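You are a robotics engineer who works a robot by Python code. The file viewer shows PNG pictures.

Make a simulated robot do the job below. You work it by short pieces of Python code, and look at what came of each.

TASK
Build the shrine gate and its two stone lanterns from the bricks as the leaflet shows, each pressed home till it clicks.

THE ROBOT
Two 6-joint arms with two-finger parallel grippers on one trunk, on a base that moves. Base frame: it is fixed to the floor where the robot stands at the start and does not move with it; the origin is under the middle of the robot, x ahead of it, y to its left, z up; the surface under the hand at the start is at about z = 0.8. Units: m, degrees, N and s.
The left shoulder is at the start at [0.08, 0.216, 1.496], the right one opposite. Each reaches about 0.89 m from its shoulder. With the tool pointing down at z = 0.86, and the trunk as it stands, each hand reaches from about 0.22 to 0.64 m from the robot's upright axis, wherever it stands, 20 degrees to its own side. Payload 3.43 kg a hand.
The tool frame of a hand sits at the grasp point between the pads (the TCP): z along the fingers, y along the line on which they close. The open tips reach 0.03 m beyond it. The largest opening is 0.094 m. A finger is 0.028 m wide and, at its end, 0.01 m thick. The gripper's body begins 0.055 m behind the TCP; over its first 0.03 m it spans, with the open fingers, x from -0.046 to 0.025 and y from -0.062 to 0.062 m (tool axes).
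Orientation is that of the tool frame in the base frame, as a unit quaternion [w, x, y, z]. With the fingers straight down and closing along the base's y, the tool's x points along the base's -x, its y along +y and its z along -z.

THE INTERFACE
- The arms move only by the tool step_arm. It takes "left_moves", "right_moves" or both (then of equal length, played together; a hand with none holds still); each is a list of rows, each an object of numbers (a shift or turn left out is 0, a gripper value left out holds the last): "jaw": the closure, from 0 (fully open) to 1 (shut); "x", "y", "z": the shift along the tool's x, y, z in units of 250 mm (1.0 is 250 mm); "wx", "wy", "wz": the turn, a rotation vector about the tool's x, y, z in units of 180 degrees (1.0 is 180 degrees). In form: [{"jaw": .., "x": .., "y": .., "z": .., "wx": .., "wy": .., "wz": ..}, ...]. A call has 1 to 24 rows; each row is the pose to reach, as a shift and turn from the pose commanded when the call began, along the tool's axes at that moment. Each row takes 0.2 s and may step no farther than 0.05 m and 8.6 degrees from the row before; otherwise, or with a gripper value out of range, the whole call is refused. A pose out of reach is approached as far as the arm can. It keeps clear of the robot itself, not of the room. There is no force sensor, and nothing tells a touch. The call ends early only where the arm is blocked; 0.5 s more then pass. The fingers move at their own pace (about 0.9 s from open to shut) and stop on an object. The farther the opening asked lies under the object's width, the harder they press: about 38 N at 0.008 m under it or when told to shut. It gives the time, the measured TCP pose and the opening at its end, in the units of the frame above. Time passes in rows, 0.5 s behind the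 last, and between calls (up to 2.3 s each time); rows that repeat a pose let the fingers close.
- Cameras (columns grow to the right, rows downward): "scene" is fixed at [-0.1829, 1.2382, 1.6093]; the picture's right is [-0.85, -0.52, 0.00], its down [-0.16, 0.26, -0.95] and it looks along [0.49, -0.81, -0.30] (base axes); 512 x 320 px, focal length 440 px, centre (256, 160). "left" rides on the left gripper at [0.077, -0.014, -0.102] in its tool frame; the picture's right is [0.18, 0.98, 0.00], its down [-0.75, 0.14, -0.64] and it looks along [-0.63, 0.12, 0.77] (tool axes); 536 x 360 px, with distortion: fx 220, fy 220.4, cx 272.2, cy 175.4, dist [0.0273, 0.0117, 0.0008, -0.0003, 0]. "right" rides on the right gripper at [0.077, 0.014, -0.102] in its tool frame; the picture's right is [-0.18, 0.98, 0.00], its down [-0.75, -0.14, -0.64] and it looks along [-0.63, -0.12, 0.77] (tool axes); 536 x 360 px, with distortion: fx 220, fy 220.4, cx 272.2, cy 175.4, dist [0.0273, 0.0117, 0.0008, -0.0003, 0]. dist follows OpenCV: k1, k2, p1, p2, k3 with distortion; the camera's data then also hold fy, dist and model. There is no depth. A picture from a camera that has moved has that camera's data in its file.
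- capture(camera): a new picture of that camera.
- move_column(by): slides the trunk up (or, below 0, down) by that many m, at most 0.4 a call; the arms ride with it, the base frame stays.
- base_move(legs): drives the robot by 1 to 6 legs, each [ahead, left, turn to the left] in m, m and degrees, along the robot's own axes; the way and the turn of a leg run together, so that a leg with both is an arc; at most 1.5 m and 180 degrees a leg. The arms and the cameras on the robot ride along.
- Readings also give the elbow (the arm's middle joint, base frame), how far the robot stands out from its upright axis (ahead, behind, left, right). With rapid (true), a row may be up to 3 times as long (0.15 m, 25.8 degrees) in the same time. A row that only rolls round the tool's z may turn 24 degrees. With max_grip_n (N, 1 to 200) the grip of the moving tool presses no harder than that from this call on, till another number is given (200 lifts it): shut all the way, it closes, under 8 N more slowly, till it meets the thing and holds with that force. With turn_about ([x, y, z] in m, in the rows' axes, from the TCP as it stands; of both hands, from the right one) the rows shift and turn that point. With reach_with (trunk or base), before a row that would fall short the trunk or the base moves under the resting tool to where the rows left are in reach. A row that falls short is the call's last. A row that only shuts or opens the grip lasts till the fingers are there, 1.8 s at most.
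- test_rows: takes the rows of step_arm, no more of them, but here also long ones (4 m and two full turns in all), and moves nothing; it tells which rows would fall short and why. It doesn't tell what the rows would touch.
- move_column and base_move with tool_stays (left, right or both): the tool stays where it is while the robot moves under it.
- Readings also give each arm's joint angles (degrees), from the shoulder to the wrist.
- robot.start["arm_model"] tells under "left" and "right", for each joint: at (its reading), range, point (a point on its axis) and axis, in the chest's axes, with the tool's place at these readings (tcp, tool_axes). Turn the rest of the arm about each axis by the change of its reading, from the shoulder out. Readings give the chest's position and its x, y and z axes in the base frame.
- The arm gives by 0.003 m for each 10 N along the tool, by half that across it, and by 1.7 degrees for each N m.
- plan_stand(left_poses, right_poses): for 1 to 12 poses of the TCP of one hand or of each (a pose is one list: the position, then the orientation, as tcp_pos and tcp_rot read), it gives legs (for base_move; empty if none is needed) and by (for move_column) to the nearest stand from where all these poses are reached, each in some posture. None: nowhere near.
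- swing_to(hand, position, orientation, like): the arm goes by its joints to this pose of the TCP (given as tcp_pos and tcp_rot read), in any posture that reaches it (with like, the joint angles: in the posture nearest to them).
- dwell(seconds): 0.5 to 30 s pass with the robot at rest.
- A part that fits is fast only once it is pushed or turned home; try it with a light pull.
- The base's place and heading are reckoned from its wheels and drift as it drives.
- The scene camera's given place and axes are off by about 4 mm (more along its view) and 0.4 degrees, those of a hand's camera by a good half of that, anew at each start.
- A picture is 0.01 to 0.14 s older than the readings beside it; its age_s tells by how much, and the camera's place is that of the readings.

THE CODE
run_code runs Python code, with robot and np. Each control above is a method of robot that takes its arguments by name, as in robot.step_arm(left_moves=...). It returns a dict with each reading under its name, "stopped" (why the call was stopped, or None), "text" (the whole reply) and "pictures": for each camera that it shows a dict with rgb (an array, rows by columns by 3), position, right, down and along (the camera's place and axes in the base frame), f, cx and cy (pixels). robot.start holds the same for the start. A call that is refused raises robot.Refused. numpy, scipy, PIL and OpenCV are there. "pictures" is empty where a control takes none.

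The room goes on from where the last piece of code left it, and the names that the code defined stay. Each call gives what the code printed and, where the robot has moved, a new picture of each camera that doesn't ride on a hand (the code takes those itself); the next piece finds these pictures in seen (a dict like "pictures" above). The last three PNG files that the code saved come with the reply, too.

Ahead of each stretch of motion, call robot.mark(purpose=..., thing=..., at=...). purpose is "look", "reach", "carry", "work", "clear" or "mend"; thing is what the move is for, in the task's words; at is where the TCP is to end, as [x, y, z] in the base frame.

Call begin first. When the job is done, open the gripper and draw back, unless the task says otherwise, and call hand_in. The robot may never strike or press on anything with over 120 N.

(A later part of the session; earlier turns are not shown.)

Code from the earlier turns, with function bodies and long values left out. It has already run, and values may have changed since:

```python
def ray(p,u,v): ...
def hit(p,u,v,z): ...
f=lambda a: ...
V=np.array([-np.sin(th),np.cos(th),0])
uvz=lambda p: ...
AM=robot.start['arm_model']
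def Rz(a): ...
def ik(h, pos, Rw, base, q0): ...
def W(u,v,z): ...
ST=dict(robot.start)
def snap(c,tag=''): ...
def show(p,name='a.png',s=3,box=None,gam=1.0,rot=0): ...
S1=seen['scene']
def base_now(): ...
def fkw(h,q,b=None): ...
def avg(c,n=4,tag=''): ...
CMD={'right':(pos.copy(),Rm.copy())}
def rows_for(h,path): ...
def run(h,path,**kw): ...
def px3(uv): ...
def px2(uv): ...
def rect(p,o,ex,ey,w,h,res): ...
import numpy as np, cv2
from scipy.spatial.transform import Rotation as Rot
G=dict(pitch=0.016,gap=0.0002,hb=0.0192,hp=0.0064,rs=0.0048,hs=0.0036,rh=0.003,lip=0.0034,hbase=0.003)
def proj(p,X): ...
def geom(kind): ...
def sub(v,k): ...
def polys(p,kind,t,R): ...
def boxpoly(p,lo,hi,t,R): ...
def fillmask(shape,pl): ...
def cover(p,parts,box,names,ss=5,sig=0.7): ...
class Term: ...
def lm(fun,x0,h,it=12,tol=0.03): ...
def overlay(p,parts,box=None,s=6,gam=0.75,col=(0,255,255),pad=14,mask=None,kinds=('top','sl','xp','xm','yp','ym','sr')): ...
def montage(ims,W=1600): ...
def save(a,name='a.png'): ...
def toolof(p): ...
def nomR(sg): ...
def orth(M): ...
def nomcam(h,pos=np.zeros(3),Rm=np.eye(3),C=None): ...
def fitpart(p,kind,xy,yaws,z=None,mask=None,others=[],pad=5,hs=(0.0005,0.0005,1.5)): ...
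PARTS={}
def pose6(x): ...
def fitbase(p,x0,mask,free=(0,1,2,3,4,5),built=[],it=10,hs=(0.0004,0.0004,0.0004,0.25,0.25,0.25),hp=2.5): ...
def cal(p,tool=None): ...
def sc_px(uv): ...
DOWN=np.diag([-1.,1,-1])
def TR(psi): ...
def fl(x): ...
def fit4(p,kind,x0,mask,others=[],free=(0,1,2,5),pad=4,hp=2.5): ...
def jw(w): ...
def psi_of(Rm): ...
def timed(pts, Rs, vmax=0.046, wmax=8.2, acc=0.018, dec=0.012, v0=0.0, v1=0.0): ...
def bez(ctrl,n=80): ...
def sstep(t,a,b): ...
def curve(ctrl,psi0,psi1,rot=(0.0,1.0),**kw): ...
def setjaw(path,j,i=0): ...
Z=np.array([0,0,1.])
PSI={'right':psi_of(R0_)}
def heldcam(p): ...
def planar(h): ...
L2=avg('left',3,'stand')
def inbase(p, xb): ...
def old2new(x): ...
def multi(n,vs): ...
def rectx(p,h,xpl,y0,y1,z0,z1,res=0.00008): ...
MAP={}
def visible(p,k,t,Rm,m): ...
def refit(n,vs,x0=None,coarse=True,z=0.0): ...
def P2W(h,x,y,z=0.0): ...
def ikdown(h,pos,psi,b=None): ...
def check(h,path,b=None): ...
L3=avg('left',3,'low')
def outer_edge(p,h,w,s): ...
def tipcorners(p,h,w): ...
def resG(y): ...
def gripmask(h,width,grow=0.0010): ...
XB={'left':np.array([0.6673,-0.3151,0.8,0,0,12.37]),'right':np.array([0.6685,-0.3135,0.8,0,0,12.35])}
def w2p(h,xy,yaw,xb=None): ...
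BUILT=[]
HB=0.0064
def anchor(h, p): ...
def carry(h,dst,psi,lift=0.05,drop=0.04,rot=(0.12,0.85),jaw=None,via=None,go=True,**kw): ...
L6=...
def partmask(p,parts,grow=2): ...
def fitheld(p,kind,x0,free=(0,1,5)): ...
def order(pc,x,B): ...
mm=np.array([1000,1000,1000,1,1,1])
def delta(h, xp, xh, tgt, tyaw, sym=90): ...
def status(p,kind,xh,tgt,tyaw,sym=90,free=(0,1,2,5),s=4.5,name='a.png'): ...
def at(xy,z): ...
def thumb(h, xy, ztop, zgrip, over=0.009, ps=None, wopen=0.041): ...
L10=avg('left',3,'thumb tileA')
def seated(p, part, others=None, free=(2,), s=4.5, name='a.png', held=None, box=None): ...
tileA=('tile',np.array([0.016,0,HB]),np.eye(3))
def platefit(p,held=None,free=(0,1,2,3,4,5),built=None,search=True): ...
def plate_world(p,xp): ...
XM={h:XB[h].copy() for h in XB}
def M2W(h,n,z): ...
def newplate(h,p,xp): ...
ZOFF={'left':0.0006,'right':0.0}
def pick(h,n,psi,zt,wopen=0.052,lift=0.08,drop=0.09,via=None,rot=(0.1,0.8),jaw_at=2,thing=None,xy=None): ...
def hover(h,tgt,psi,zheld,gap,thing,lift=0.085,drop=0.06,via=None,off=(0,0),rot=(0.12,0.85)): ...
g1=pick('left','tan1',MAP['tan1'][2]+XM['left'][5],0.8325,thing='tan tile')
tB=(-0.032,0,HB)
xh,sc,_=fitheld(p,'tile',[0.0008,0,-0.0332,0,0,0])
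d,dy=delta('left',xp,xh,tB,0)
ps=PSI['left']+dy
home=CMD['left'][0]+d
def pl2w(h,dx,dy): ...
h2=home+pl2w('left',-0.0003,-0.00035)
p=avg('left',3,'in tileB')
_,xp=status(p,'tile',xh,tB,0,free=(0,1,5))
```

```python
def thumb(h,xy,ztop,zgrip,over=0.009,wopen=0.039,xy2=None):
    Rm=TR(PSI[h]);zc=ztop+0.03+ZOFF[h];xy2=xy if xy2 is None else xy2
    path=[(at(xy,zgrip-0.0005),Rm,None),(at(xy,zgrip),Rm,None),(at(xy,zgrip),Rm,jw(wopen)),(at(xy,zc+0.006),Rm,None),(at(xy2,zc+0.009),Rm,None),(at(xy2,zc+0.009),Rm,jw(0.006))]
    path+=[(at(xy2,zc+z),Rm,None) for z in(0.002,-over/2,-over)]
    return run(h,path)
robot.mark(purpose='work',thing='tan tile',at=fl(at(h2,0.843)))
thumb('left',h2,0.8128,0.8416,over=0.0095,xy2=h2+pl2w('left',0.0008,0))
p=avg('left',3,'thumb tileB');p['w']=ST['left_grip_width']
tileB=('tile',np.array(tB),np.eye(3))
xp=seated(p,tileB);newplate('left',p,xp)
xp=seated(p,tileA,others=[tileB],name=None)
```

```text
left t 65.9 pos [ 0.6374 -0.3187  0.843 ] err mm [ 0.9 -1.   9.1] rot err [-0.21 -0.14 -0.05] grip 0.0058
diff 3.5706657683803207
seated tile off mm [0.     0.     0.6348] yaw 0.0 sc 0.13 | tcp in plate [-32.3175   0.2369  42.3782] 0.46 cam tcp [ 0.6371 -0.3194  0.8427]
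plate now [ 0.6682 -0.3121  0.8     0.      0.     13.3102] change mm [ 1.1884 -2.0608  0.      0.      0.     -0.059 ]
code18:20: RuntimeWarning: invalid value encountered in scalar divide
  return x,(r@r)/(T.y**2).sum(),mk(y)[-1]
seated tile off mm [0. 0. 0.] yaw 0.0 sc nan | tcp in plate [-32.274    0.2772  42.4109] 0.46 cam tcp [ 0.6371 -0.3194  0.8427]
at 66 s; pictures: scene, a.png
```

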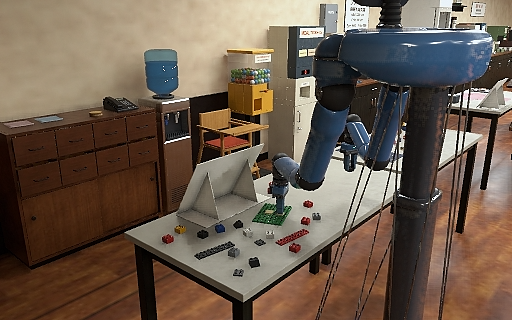

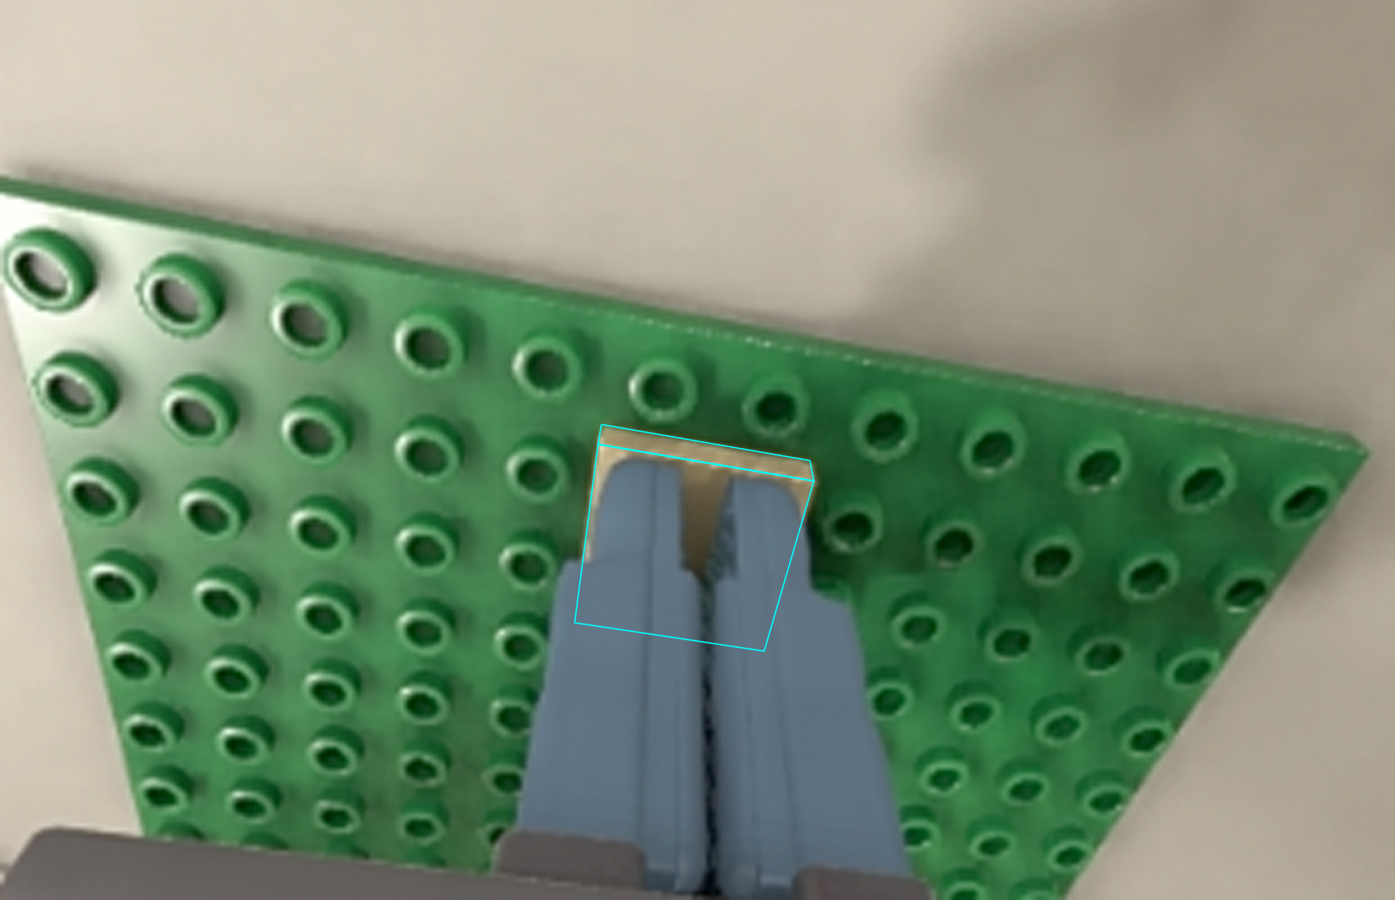

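```python
BUILT.append(tileB)
XB['left'][:2]=[0.6675,-0.3110];XB['right'][:2]=XB['left'][:2]+[0.0005,0.001]
g1=pick('left','black2',MAP['black2'][2]+XM['left'][5],0.838,thing='black brick')
assert 0.027<ST['left_grip_width']<0.034
tR=(0.032,-0.048,HB)
p=hover('right',tR,XB['right'][5],0.039,0.005,'black brick',lift=0.0,drop=0.07,off=(-0.0012,0),rot=(0.05,0.8))
xh,xp=status(p,'brick',[-0.0012,0,-0.039,0,0,0],tR,0)
show(g1,'b.png',5,(190,60,360,200),0.7)
```

```text
rows 14 tip clearance [(0.103, 0.073), (0.061, 0.062), (0.03, 0.048), (0.01, 0.032), (0.001, 0.017), (0.0, 0.009)]
left t 70.0 pos [0.8032 0.0099 0.8387] err mm [-0.5  0.4  0.1] rot err [ 0.    0.   -0.09] grip 0.0305
cam tcp [0.8016 0.0079 0.8406]
right t 73.4 pos [ 0.7117 -0.3485  0.8526] err mm [ 0.4  0.6 -2.2] rot err [-0.44 -0.17 -0.32] grip 0.0303
diff 6.21459542564953
held [ -1.3702   0.0282 -39.2935   0.       0.       0.0915] 0.62 | plate [-34.2852  47.6641 -51.7947   0.4688   0.0926   0.1957] 0.32
part rel. to place mm [0.7319 0.3562 6.5437] yaw -0.1 | tcp over plate bottom 52.24 cam tcp [ 0.7122 -0.3497  0.8522]
at 73 s; pictures: scene, a.png, b.png
```

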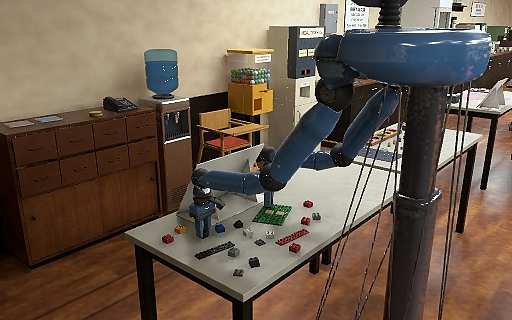

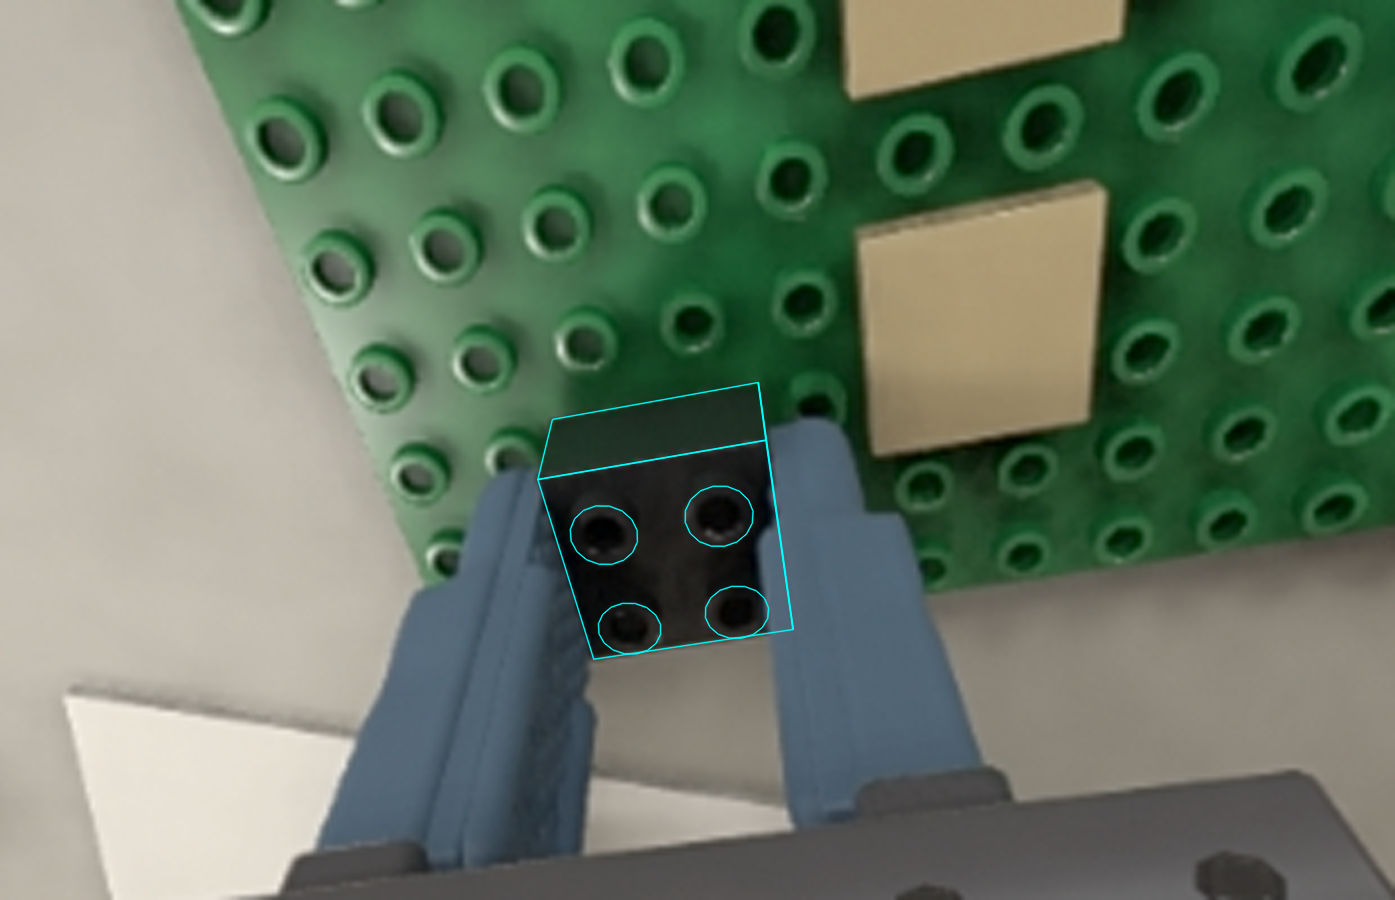

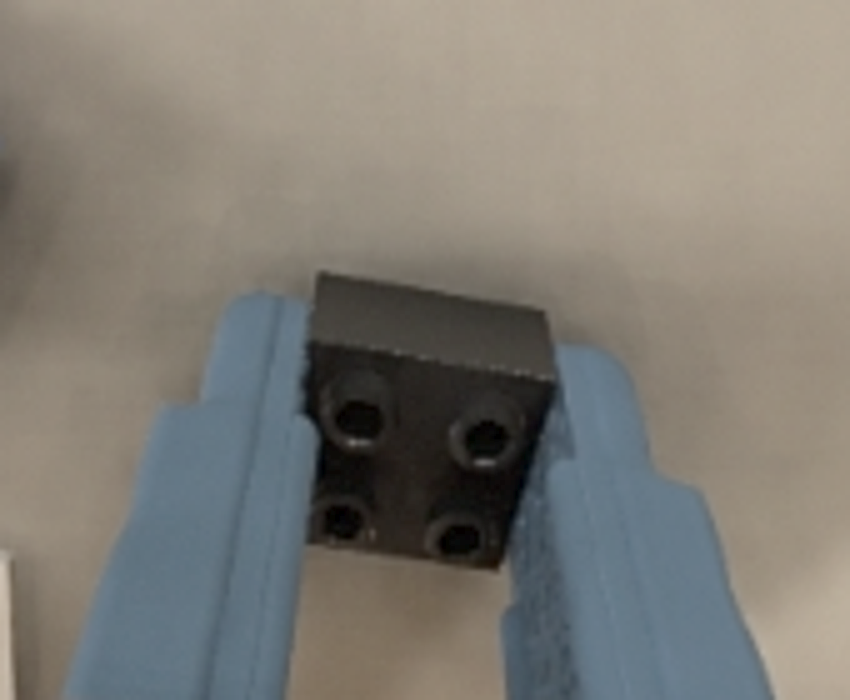

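```python
ZOFF['right']=0.0024
def aim(h,xp,xh,tgt,tyaw,sym=90,bias=(-0.0001,0),level=True):
    # pose (to command) at which the held part is home
    t,Rm=pose6(xp);T=t+Rm@np.array(tgt);dy=(xp[5]+tyaw-xh[5]+sym/2)%sym-sym/2
    tilt=np.array(xp[3:5]);Rt=np.eye(3)
    if level and np.linalg.norm(tilt)>0.25: Rt=Rot.from_rotvec(np.radians([*(tilt*0.85),0])).as_matrix()
    d=T-Rt@Rz(dy)@(np.array(xh[:3])+[bias[0],bias[1],0])
    A=Rz(PSI[h])@Rt.T      # actual attitude of the anchored frame
    CMD[h]=(CMD[h][0],A@DOWN)
    print('shift mm',(A@d)*1000,'turn',round(dy,2),'tilt',tilt.round(2))
    return CMD[h][0]+A@d,PSI[h]+dy
xh=np.array([-0.0013,0,-0.0391,0,0,0.0])
XB['right']=plate_world(p,xp);XB['right'][2]=0.8;print(XB)
home,ps=aim('right',xp,xh,tR,0)
robot.mark(purpose='work',thing='black brick',at=fl(home))
run('right',[(home+Z*z,TR(ps),None) for z in(0.0062,0.0048,0.002,-0.001)]);PSI['right']=ps
p=avg('right',3,'in');p['w']=ST['right_grip_width']
_,xp=status(p,'brick',xh,tR,0,free=(0,1,5))
```

```text
{'left': array([ 0.6675, -0.311 ,  0.8   ,  0.    ,  0.    , 13.3102]), 'right': array([ 0.668 , -0.311 ,  0.8   ,  0.    ,  0.    , 13.2943])}
shift mm [-0.4953 -0.7242 -6.7386] turn 0.2 tilt [0.47 0.09]
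right t 74.4 pos [ 0.7122 -0.3515  0.8484] err mm [ 1.4 -1.7  1.3] rot err [ 0.14 -0.21  0.18] grip 0.0303
diff 3.891511194029851
held [ -1.5004  -0.0002 -39.1      0.       0.       0.0305] 0.64 | plate [-33.1447  49.2595 -48.6488  -0.1165   0.0682  -0.3783] 0.32
part rel. to place mm [-0.0424 -1.0691  3.0862] yaw 0.41 | tcp over plate bottom 48.59 cam tcp [ 0.7113 -0.3507  0.8488]
at 74 s; pictures: scene, a.png
```

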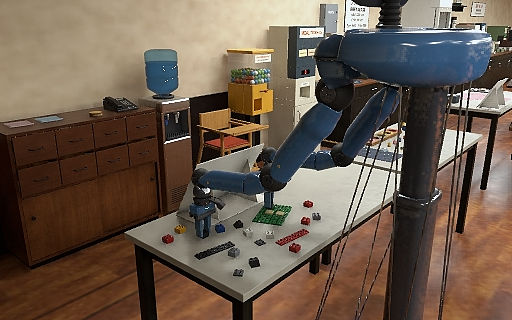

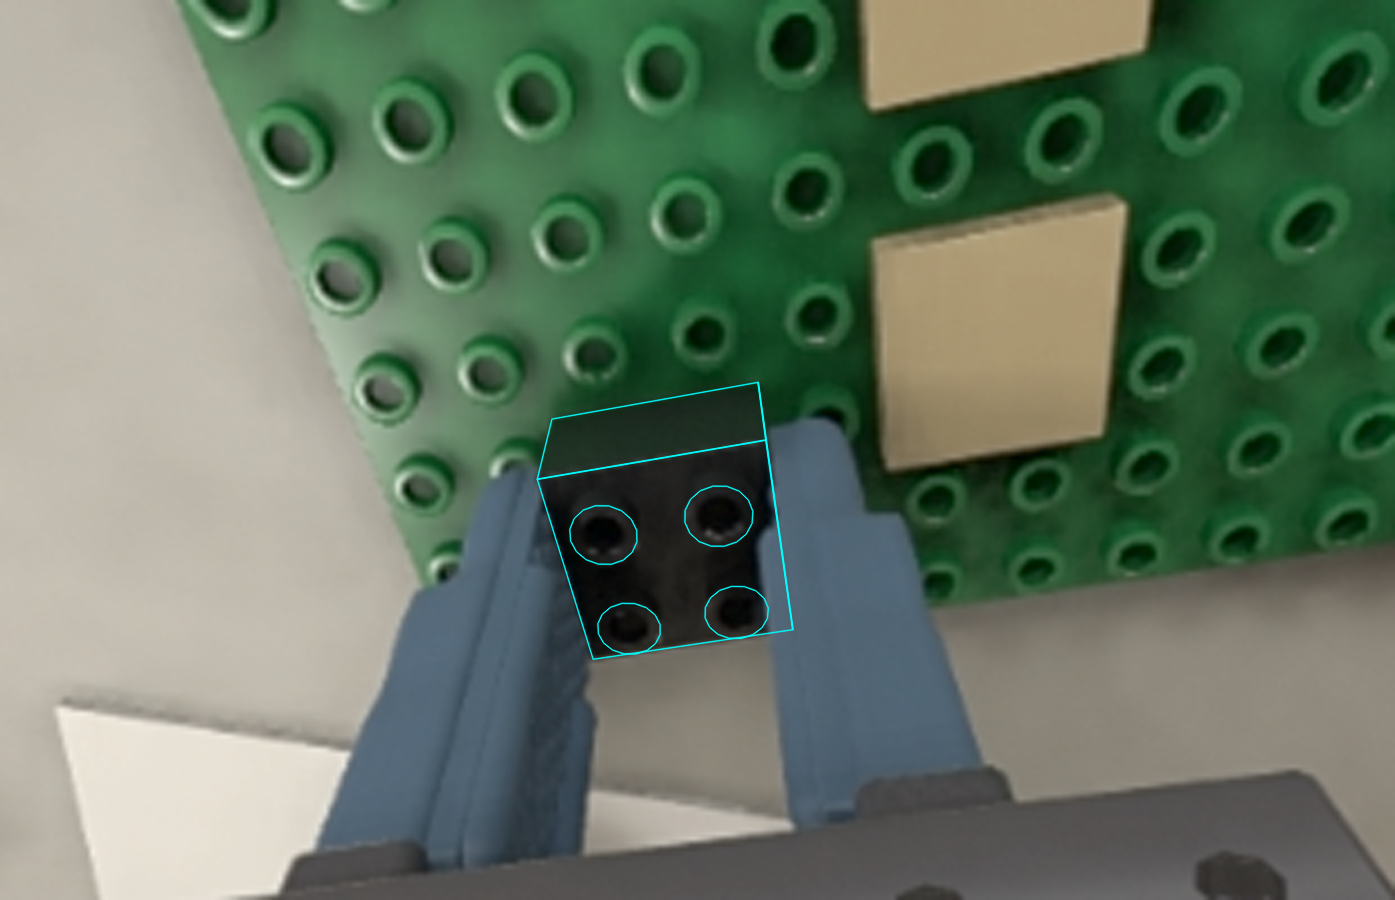

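```python
print(plate_world(p,xp))
h2=home+pl2w('right',0.0,0.0013);ps-=0.3
run('right',[(h2+Z*-0.001,TR(ps),None)]);PSI['right']=ps
p=avg('right',3,'in');p['w']=ST['right_grip_width']
_,xp=status(p,'brick',xh,tR,0,free=(0,1,5));print(plate_world(p,xp))
```

```text
[ 0.6676 -0.3106  0.8002  0.      0.     13.0995]
right t 74.9 pos [ 0.7123 -0.3513  0.8485] err mm [ 1.7 -2.8  1.4] rot err [ 0.    0.   -0.09] grip 0.0303
diff 3.3043359590934216
held [ -1.5016   0.0056 -39.1      0.       0.      -0.0334] 0.63 | plate [-33.5651  48.9143 -48.6381   0.0264  -0.0359   0.0634] 0.32
part rel. to place mm [ 0.0153 -0.9398  3.1406] yaw -0.1 | tcp over plate bottom 48.64 cam tcp [ 0.7107 -0.3501  0.8492]
[ 0.6668 -0.3101  0.8006  0.      0.     13.2198]
at 75 s; pictures: scene, a.png
```

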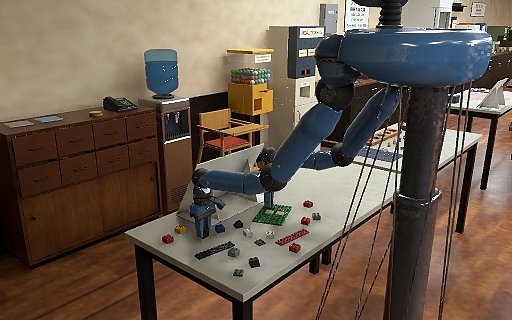

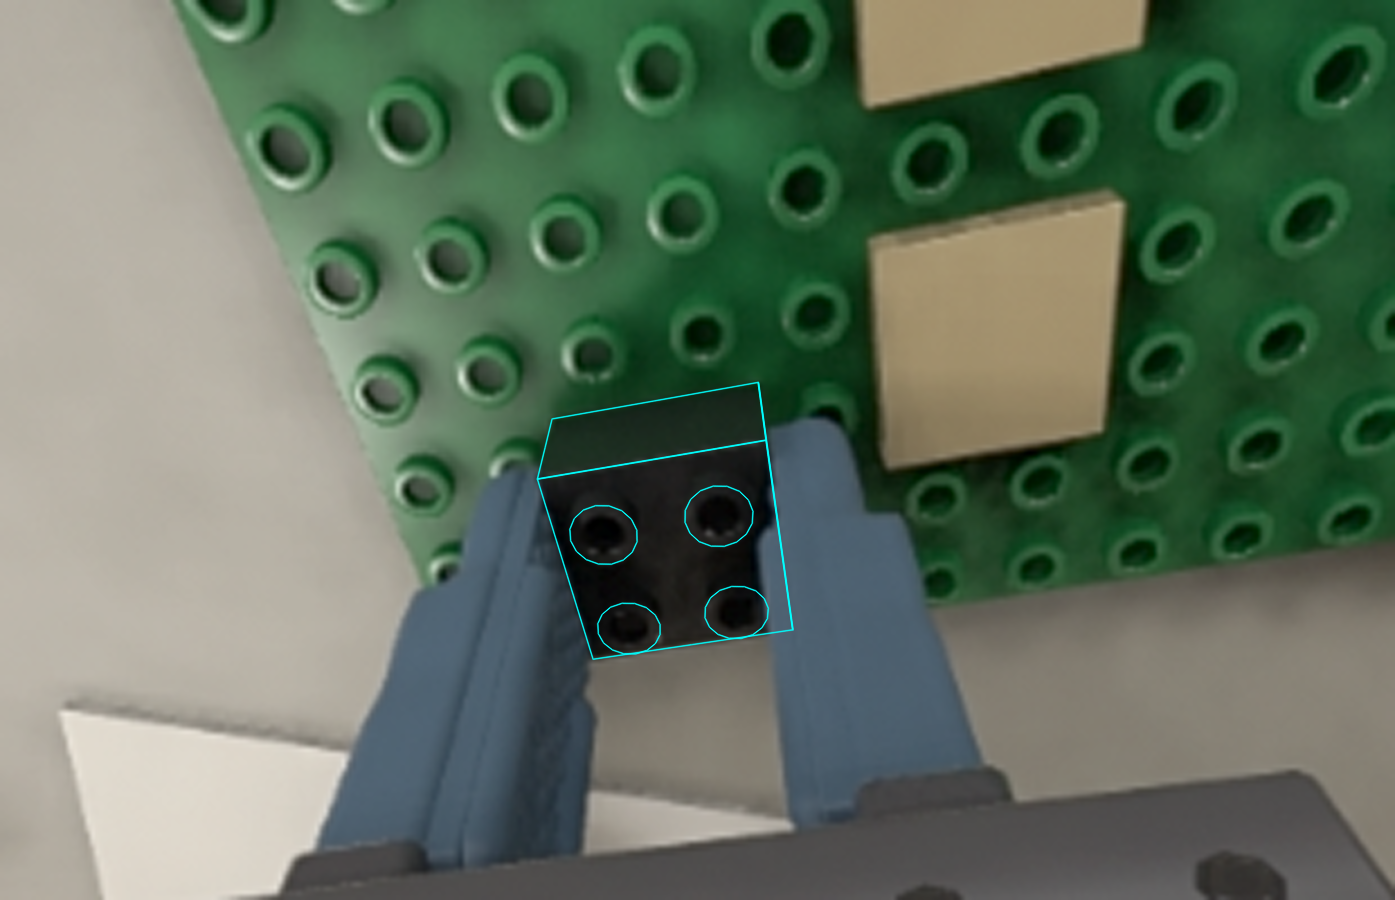

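```python
h3=home+pl2w('right',0.0003,0.0007)
run('right',[(h3+Z*0.0045,TR(ps),None)])
p=avg('right',3,'in');p['w']=ST['right_grip_width']
xh=np.array([-0.0018,0,-0.0383,0,0,0.0])
_,xp=status(p,'brick',xh,tR,0,free=(0,1,5));print(plate_world(p,xp))
```

```text
right t 75.5 pos [ 0.7117 -0.3512  0.8494] err mm [ 0.7 -2.1 -3.2] rot err [-0.04  0.34  0.03] grip 0.0303
diff 8.446855997788834
held [ -1.9996   0.2119 -38.3      0.       0.      -0.1226] 0.64 | plate [-33.745   48.615  -50.215   -0.02    -0.5207   0.0017] 0.32
part rel. to place mm [-0.1491 -0.4081  5.2091] yaw -0.12 | tcp over plate bottom 49.89 cam tcp [ 0.7112 -0.3502  0.8496]
[ 0.6673 -0.3105  0.7993  0.      0.     13.0976]
at 75 s; pictures: scene, a.png
```

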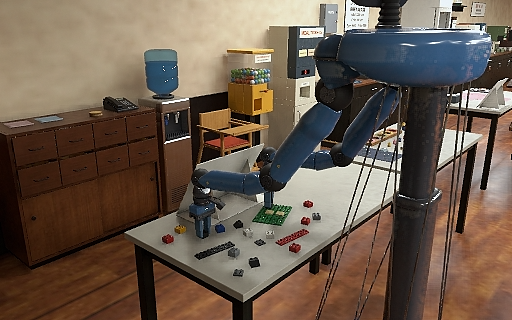

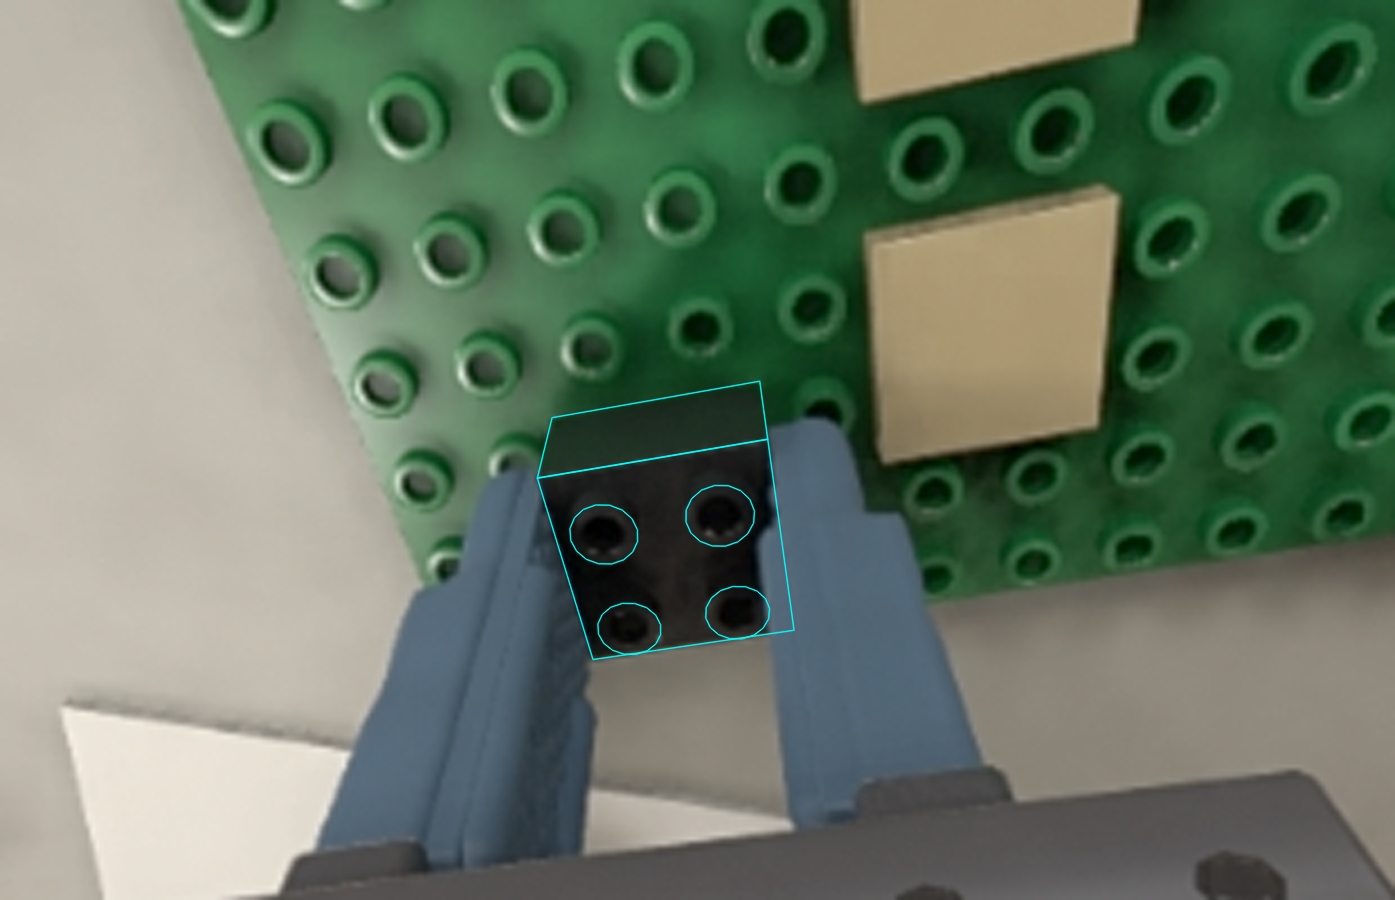

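```python
h4=h3+pl2w('right',0.0001,0.0005)
run('right',[(h4+Z*z,TR(ps),None) for z in(0.004,0.001,-0.002)])
p=avg('right',3,'in');p['w']=ST['right_grip_width']
_,xp=status(p,'brick',xh,tR,0,free=(0,1,5));print(plate_world(p,xp))
```

```text
right t 76.3 pos [ 0.7119 -0.3492  0.8475] err mm [ 0.9 -0.7  1.4] rot err [-0.25  0.2  -0.09] grip 0.0303
diff 5.358915491984522
held [ -2.0116   0.1601 -38.3      0.       0.      -0.0931] 0.65 | plate [-34.0771  48.1741 -47.5727   0.1328  -0.3577   0.031 ] 0.33
part rel. to place mm [ 0.0971 -0.0099  2.7836] yaw -0.12 | tcp over plate bottom 47.47 cam tcp [ 0.7115 -0.3493  0.8468]
[ 0.6673 -0.3102  0.7992  0.      0.     13.136 ]
at 76 s; pictures: scene, a.png
```

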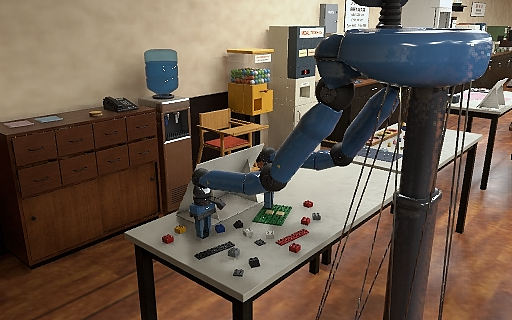

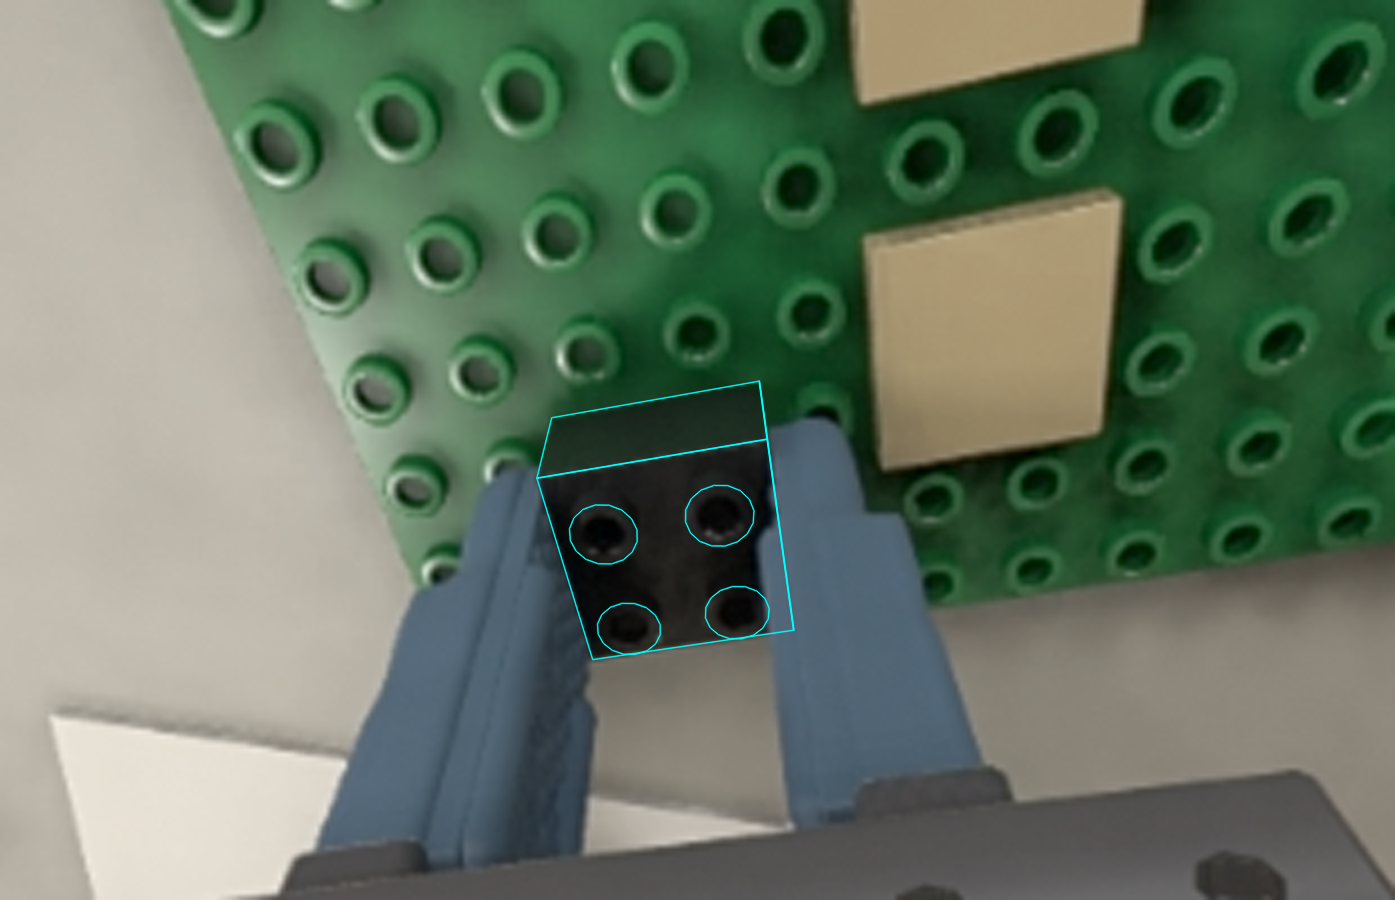

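```python
run('right',[(h4+Z*z,TR(ps),None) for z in(-0.006,-0.010)])
p=avg('right',3,'in');p['w']=ST['right_grip_width']
_,xp=status(p,'brick',xh,tR,0,free=(0,1,5));print(plate_world(p,xp))
print(fitheld(p,'brick',xh,(0,1,2,5))[0]*mm)
```

```text
right t 76.9 pos [ 0.7117 -0.349   0.8455] err mm [ 0.7 -0.5  7.4] rot err [-0.11 -0.01 -0.09] grip 0.0303
diff 1.959808595909342
held [ -1.7937   0.1134 -38.3      0.       0.       0.1613] 0.73 | plate [-34.1672  48.1833 -44.4629   0.1901  -0.016    0.0374] 0.33
part rel. to place mm [ 0.3439 -0.0703 -0.0867] yaw 0.12 | tcp over plate bottom 44.61 cam tcp [ 0.7118 -0.3499  0.8446]
[ 0.6676 -0.3107  0.8001  0.      0.     13.0885]
[ -3.0124   0.4976 -36.1087   0.       0.       0.4167]
at 77 s; pictures: scene, a.png
```

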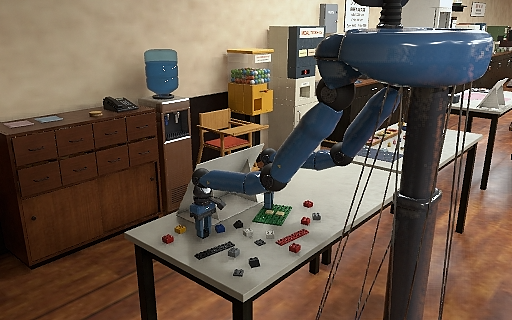

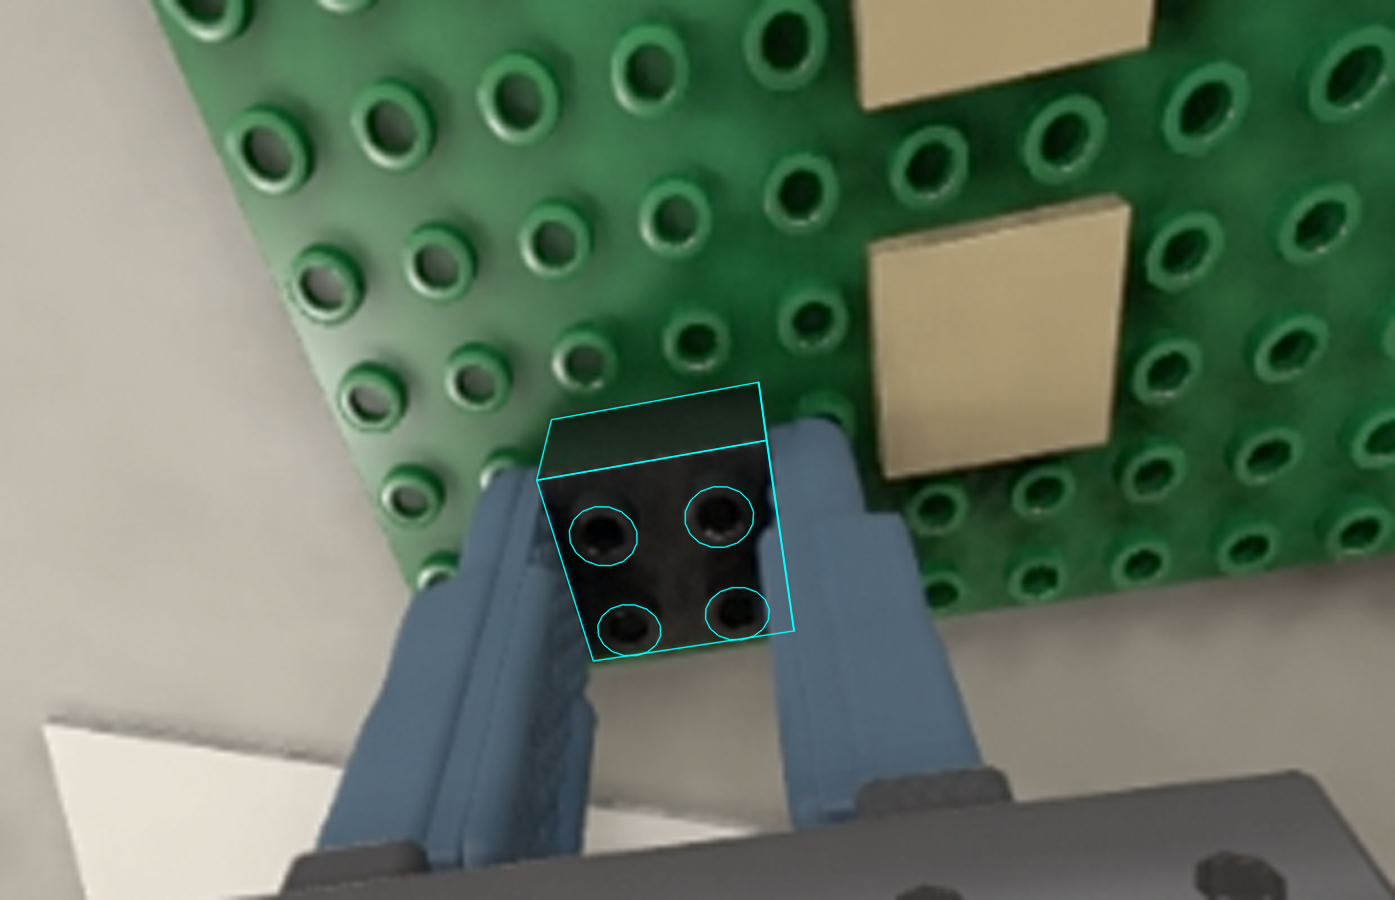

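```python
blackR=('brick',np.array(tR),np.eye(3))
for part,oth in((tileA,[tileB]),(tileB,[tileA])): seated(p,part,others=oth,name=None,held=('brick',*pose6(xh)))
q2_=cal(L2);q3_=cal(L3)
show(L2,'a.png',6,(0,200,140,360));show(S1,'b.png',10,(165,135,285,235))
for uv in[(328,362)]: print('base right corner',uvz(hit(q2_,*f(uv),0.803)))
print('rib foot',uvz(hit(q2_,*f((905,470)),0.803)))
qq=cal(L6);print('base right corner',uvz(hit(qq,*f((155,421)),0.803)),'rib foot',uvz(hit(qq,*f((472,568)),0.803)),'far corner',uvz(hit(qq,*f((140,757)),0.803)))
b=base_now()
for h,ns in(('right',['red2','red3','red4','red5','grey2','redbeam','white2']),('left',['red1','redfar','yellow','redbeam','blackbeam','slope1','slope2','white1','grey1'])):
    sh=Rz(b[2])@np.array(AM[h]['point'][1])+[b[0],b[1],0]
    for n in ns:
        t=M2W(h,n,0.838);print(h,n,uvz(t)[:2],'r',round(np.linalg.norm((t-sh)[:2]),3),'yaw',round(MAP[n][2]+XM[h][5],1),'max chest',max([zc for zc in np.arange(1.15,1.5,0.005) if ikdown(h,t,0,(b[0],b[1],b[2],zc))[1]>0.005],default=0).__round__(3))
print(b)
```

```text
seated tile off mm [0.     0.     0.5627] yaw 0.0 sc 0.07 | tcp in plate [ 34.1508 -48.0594  44.6083] 0.33 cam tcp [ 0.7118 -0.3499  0.8446]
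seated tile off mm [0.     0.     0.5905] yaw 0.0 sc 0.06 | tcp in plate [ 34.1508 -48.0594  44.6083] 0.33 cam tcp [ 0.7118 -0.3499  0.8446]
base right corner [ 0.8357 -0.3284  0.803 ]
rib foot [0.8452 0.007  0.803 ]
base right corner [ 0.8342 -0.3284  0.803 ] rib foot [ 0.8449 -0.2457  0.803 ] far corner [ 1.0253 -0.3284  0.803 ]
right red2 [ 0.5559 -0.2124] r 0.314 yaw 5.0 max chest 1.5
right red3 [ 0.6485 -0.3665] r 0.368 yaw -18.4 max chest 1.5
right red4 [ 0.8795 -0.3808] r 0.599 yaw 31.9 max chest 1.36
right red5 [ 0.9231 -0.4517] r 0.648 yaw 52.4 max chest 1.24
right grey2 [ 0.546  -0.2795] r 0.278 yaw 31.5 max chest 1.5
right redbeam [ 0.5178 -0.0728] r 0.375 yaw -16.7 max chest 1.5
right white2 [ 0.5907 -0.0208] r 0.462 yaw 32.7 max chest 1.5
left red1 [ 0.453  -0.0009] r 0.188 yaw -3.7 max chest 1.5
left redfar [0.8616 0.2631] r 0.616 yaw -10.5 max chest 1.325
left yellow [0.8931 0.1812] r 0.626 yaw 85.9 max chest 1.305
left redbeam [ 0.5168 -0.0747] r 0.278 yaw -16.7 max chest 1.5
left blackbeam [0.6716 0.1964] r 0.414 yaw -19.4 max chest 1.5
left slope1 [0.4988 0.175 ] r 0.246 yaw 140.3 max chest 1.5
left slope2 [ 0.7462 -0.0057] r 0.474 yaw 58.6 max chest 1.5
left white1 [0.6669 0.0204] r 0.392 yaw 60.7 max chest 1.5
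left grey1 [0.6004 0.1714] r 0.339 yaw 1.8 max chest 1.5
(0.1707, -0.1816, np.float64(-9.578175755214389), 1.4135)
at 77 s; pictures: a.png, b.png
```

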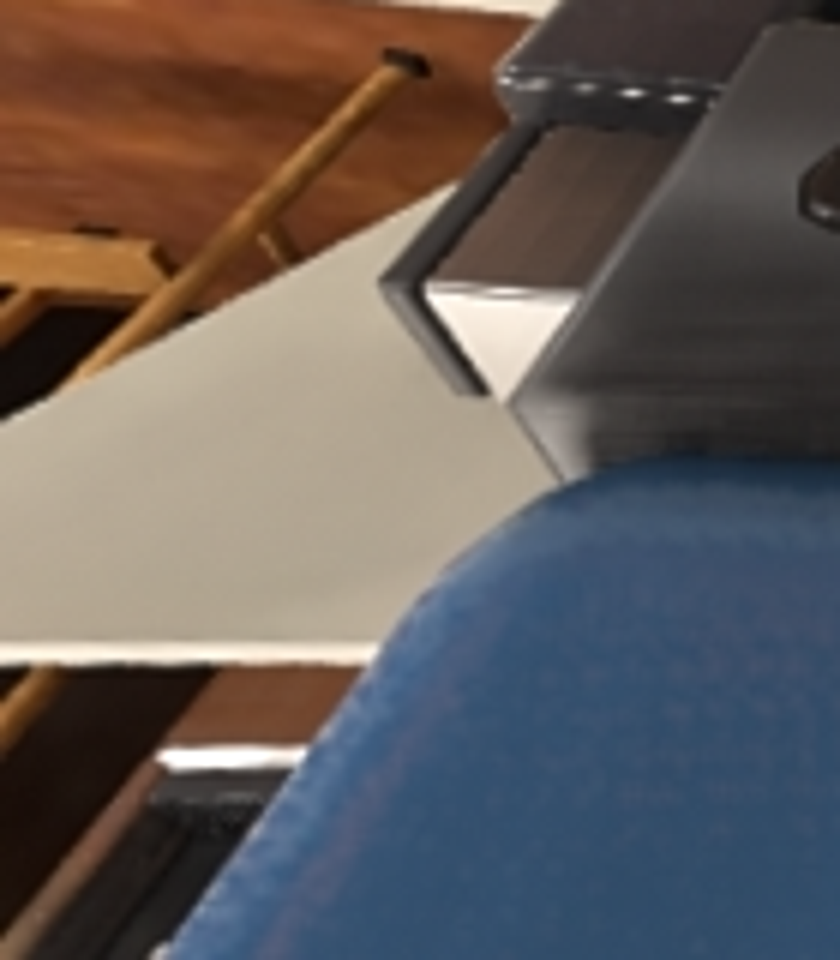

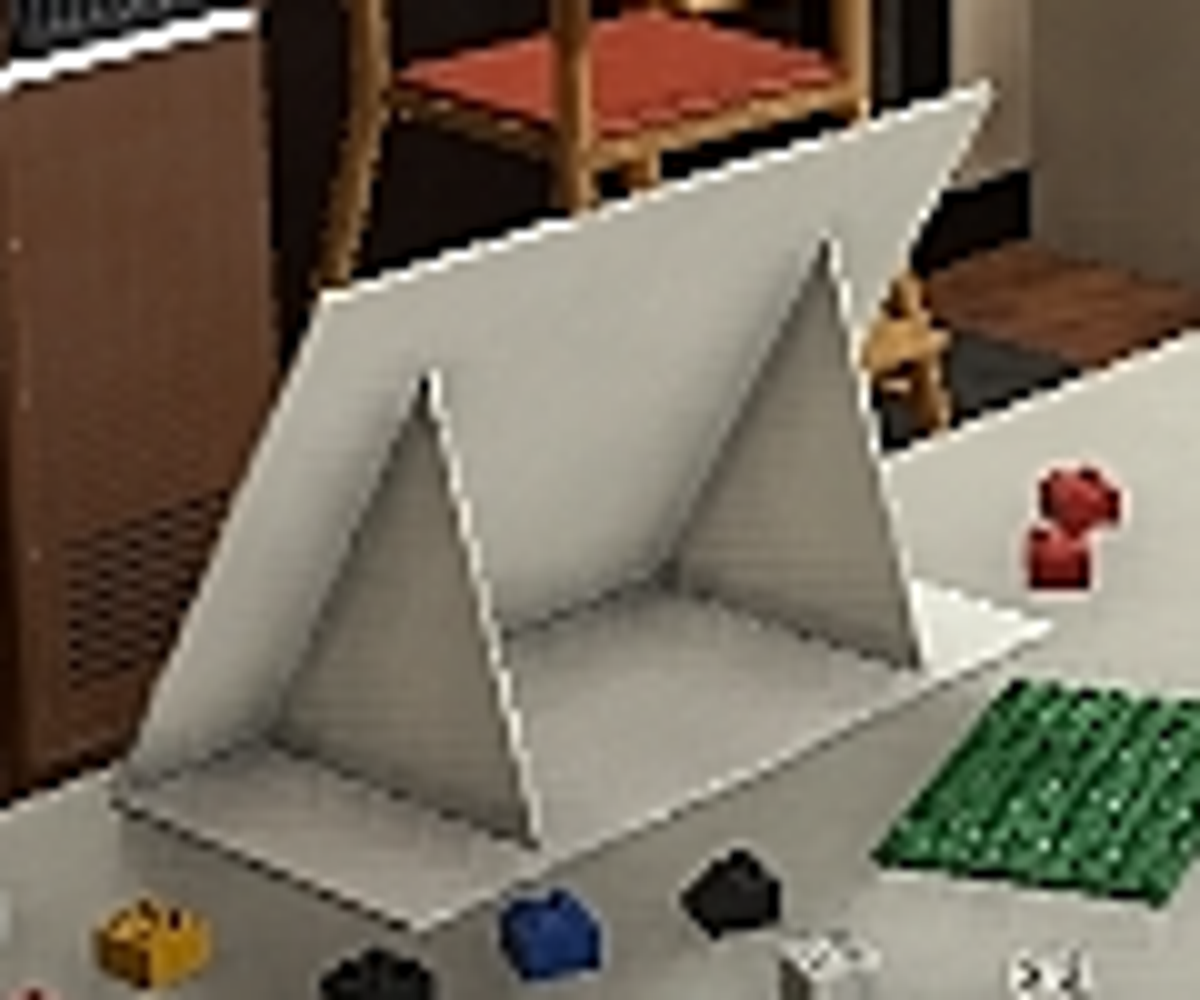

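```python
for uv,v in(((990,85),-0.320),((325,297),0.100)):
    o,d=ray(S1,165+uv[0]/10-.45,135+uv[1]/10-.45);t=(v-o@V)/(d@V);print(uvz(o+d*t))
def TR(psi,lam=0.0): return Rz(psi)@Rot.from_euler('y',-lam,degrees=True).as_matrix()@DOWN
LAM={'left':0.0,'right':0.0}
STAND=np.array([W(1.025+(0.88-1.025)*s,v,0.803+(1.06-0.803)*s) for s in np.linspace(0,1,40) for v in np.linspace(-0.329,0.093,60)]+[W(0.845+(0.905-0.845)*s,v,0.803+0.21*s) for s in np.linspace(0,1,30) for v in(-0.246,0.007)])
USED={'tan1','tan2','black2','blackfar'}
def partpts(k,t,Rm):
    F,st=geom(k);v=np.vstack([sub(x,12 if k in('beam','base') else 3) for n,x in F]+([st+[0,0,G['hs']]] if len(st) else []));return v@Rm.T+t
def obstacles(h,skip=()):
    t,Rm=pose6(XB[h]);o={'stand':STAND}
    if BUILT: o['built']=np.vstack([partpts(k,t+Rm@tt,Rm@RR) for k,tt,RR in BUILT])
    for n in MAP:
        if n not in USED and n not in skip: o[n]=partpts(PARTS[n]['kind'],M2W(h,n,0.8),Rz(MAP[n][2]+XM[h][5]))
    return o
def dbox(X,lo,hi): return np.linalg.norm(np.maximum(np.maximum(np.array(lo)-X,X-np.array(hi)),0),axis=1).min()
def dcap(X,a,b,r):
    t=np.clip((X-a)@(b-a)/((b-a)@(b-a)),0,1);return np.linalg.norm(X-a-t[:,None]*(b-a),axis=1).min()-r
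def armpts(h):
    p,Rm,pts=fkw(h,ST[h+'_joint angles']);return [(pts[3],pts[5],0.055),(pts[5],p+0.03*Rm[:,2],0.07),(pts[1],pts[3],0.065)]
def check(h,path,b=None,skip=(),w=None,held=None,verbose=True,tail=0):
    b=b or base_now();q=np.array(ST[h+'_joint angles'],float);O=obstacles(h,skip);best={};ok=True;Q=[]
    w=ST[h+'_grip_width'] if w is None else w
    oth=armpts('left' if h=='right' else 'right')
    for i,(p,Rm,j) in enumerate(path):
        q,e=ik(h,p,Rm,b,q);Q.append(q)
        if e>5e-4: ok=False;print('row',i,'short',round(e,4),q.round())
        _,_,pts=fkw(h,q,b)
        if j is not None and held is None and j<0.99: w=0.094*(1-j)
        for n,X in O.items():
            Y=(X-p)@Rm
            d={'body':min(dbox(Y,(-0.046,-0.064,-0.115),(0.025,0.064,-0.055)),dbox(Y,(0.02,-0.04,-0.135),(0.105,0.04,-0.085)),dcap(X,p-0.115*Rm[:,2],pts[5],0.045),dcap(X,pts[5],pts[3],0.05))}
            if i<len(path)-tail:
                d['finger']=min(min(dbox(Y*[1,s,1],(-0.014,w/2,-0.055),(0.014,w/2+0.011,0.03)),dbox(Y*[1,s,1],(-0.015,w/2,-0.055),(0.015,w/2+0.019,0.006))) for s in(-1,1))
                if held is not None: d['held']=dbox(Y,(-held[0],-0.016,0.01),(held[0],0.016,held[1]))
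            for k,v in d.items():
                if v<best.get((k,n),(9,))[0]: best[(k,n)]=(v,i)
        mine=np.vstack([np.linspace(pts[3],pts[5],8),np.linspace(pts[5],p+0.03*Rm[:,2],8)])
        v=min(dcap(mine,a,c,r+0.065) for a,c,r in oth)
        if v<best.get(('arm','arm'),(9,))[0]: best[('arm','arm')]=(v,i)
    Q=np.array(Q)
    if verbose: print('rows',len(path),'q4 min',Q[:,3].min().round(),'q6 max',np.abs(Q[:,5]).max().round(1),'q7',Q[-1,6].round(),'| near:',[(k,round(v[0]*1000),v[1]) for k,v in sorted(best.items(),key=lambda t:t[1][0])[:5]])
    return ok and np.abs(Q[:,5]).max()<114.5
def mkpath(h,ctrl,psi,lam=0.0,rot=(0.12,0.85),start=None,**kw):
    pts=bez(ctrl,120);t=np.linspace(0,1,len(pts));s=sstep(t,*rot);s=s*s*(3-2*s)*0.5+s*0.5;a0,l0=start or (PSI[h],LAM[h])
    return timed(pts,Rot.from_matrix([TR(a0+(psi-a0)*x,l0+(lam-l0)*x) for x in s]),**kw)
def go(h,path,psi,lam=0.0,**kw):
    r=run(h,path,**kw);PSI[h]=psi;LAM[h]=lam;return r
def grasp_tcp(h,n,psi,lam,zt=0.838):
    tg=M2W(h,n,zt+ZOFF[h]);return tg-Rz(psi)@np.array([0.025*np.sin(np.radians(lam)),0,0])
def release(h,home,w=0.046,dz=0.0):
    Rm=TR(PSI[h],LAM[h]);p=home+Z*dz
    return [(p-Z*0.002,Rm,None),(p,Rm,None),(p,Rm,jw(w))]
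ZOFF['right']=0.0017
BUILT.append(blackR);XB['right']=np.array([0.6675,-0.3105,0.8,0,0,13.1]);XB['left']=np.array([0.6672,-0.3108,0.8,0,0,13.15])
psi=MAP['red4'][2]+XM['right'][5];lam=13.0
tg=grasp_tcp('right','red4',psi,lam,0.8385);hd=Rz(psi)@np.array([1.,0,0])
p0=h4-Z*0.0005
rel=release('right',p0)
path=mkpath('right',[p0,p0+Z*0.07,p0+Z*0.07-V*0.01,W(0.76,-0.43,0.93),tg-hd*0.03-V*0.015+Z*0.06,tg+Z*0.04,tg],psi,lam,dec=0.008)
path=setjaw(path,jw(0.052),2)+[(tg,TR(psi,lam),1.0)]
print(check('right',path,skip=('red4',)))
for p_,_,_ in path: print(uvz(p_))
```

```text
[ 0.8826 -0.32    1.061 ]
[0.8711 0.1    1.0636]
rows 12 q4 min 31.0 q6 max 98.7 q7 -51.0 | near: [(('finger', 'built'), 7, 0), (('finger', 'red5'), 22, 10), (('body', 'stand'), 46, 9), (('finger', 'stand'), 68, 0), (('body', 'red5'), 68, 10)]
True
[ 0.7607 -0.2203  0.8633]
[ 0.7612 -0.2317  0.8918]
[ 0.7657 -0.2673  0.9085]
[ 0.7749 -0.306   0.9134]
[ 0.7896 -0.3433  0.9126]
[ 0.8118 -0.3759  0.9063]
[ 0.8388 -0.3933  0.8937]
[ 0.8608 -0.3936  0.877 ]
[ 0.8719 -0.388   0.8604]
[ 0.875  -0.385   0.8472]
[ 0.8753 -0.3845  0.8402]
[ 0.8753 -0.3845  0.8402]
at 77 s; pictures: none, as the robot has not moved
```

```python
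def shot(h,tag='',n=3):
    ps=[snap(h,tag) for _ in range(n)];p=ps[-1]
    if n>1: p['rgb']=np.mean([x['rgb'].astype(float) for x in ps[1:]],0).round().astype(np.uint8)
    for x in ps[:-1]: x['rgb']=None
    p['w']=ST[h+'_grip_width'];p['lam']=LAM[h];return p
def heldcam(p):
    q=dict(p);q.update(nomcam(p['cam'],np.zeros(3),TR(0,p.get('lam',0.0))));return q
robot.mark(purpose='clear',thing='black brick',at=fl(p0))
run('right',rel)
p=shot('right','released');xp=seated(p,blackR,name='c.png')
robot.mark(purpose='reach',thing='red brick',at=fl(tg))
go('right',path,psi,lam);USED.add('red4')
gR=shot('right','grip red4');print(toolof(gR)[0]);show(gR,'b.png',3)
x,sc,pt=fitheld(gR,'brick',[0.0056,0,-0.0385,0,0,0],(0,1,2,5));print(x*mm,sc)
```

```text
right t 78.0 pos [ 0.7116 -0.3488  0.846 ] err mm [ 0.6 -0.3 -1.6] rot err [ 0.11  0.01 -0.09] grip 0.0464
seated brick off mm [0. 0. 0.] yaw 0.0 sc 0.63 | tcp in plate [ 33.7473 -47.6269  45.1914] 0.35 cam tcp [ 0.7112 -0.349   0.8448]
right t 81.6 pos [ 0.7953 -0.5308  0.837 ] err mm [ 0.  -0.1 -3.2] rot err [0.12 0.38 0.04] grip 0.0305
[ 0.7951 -0.532   0.8377]
[  5.8074  -0.145  -37.8144   0.       0.      -0.1855] 0.38503718268319626
at 82 s; pictures: scene, c.png, b.png
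```

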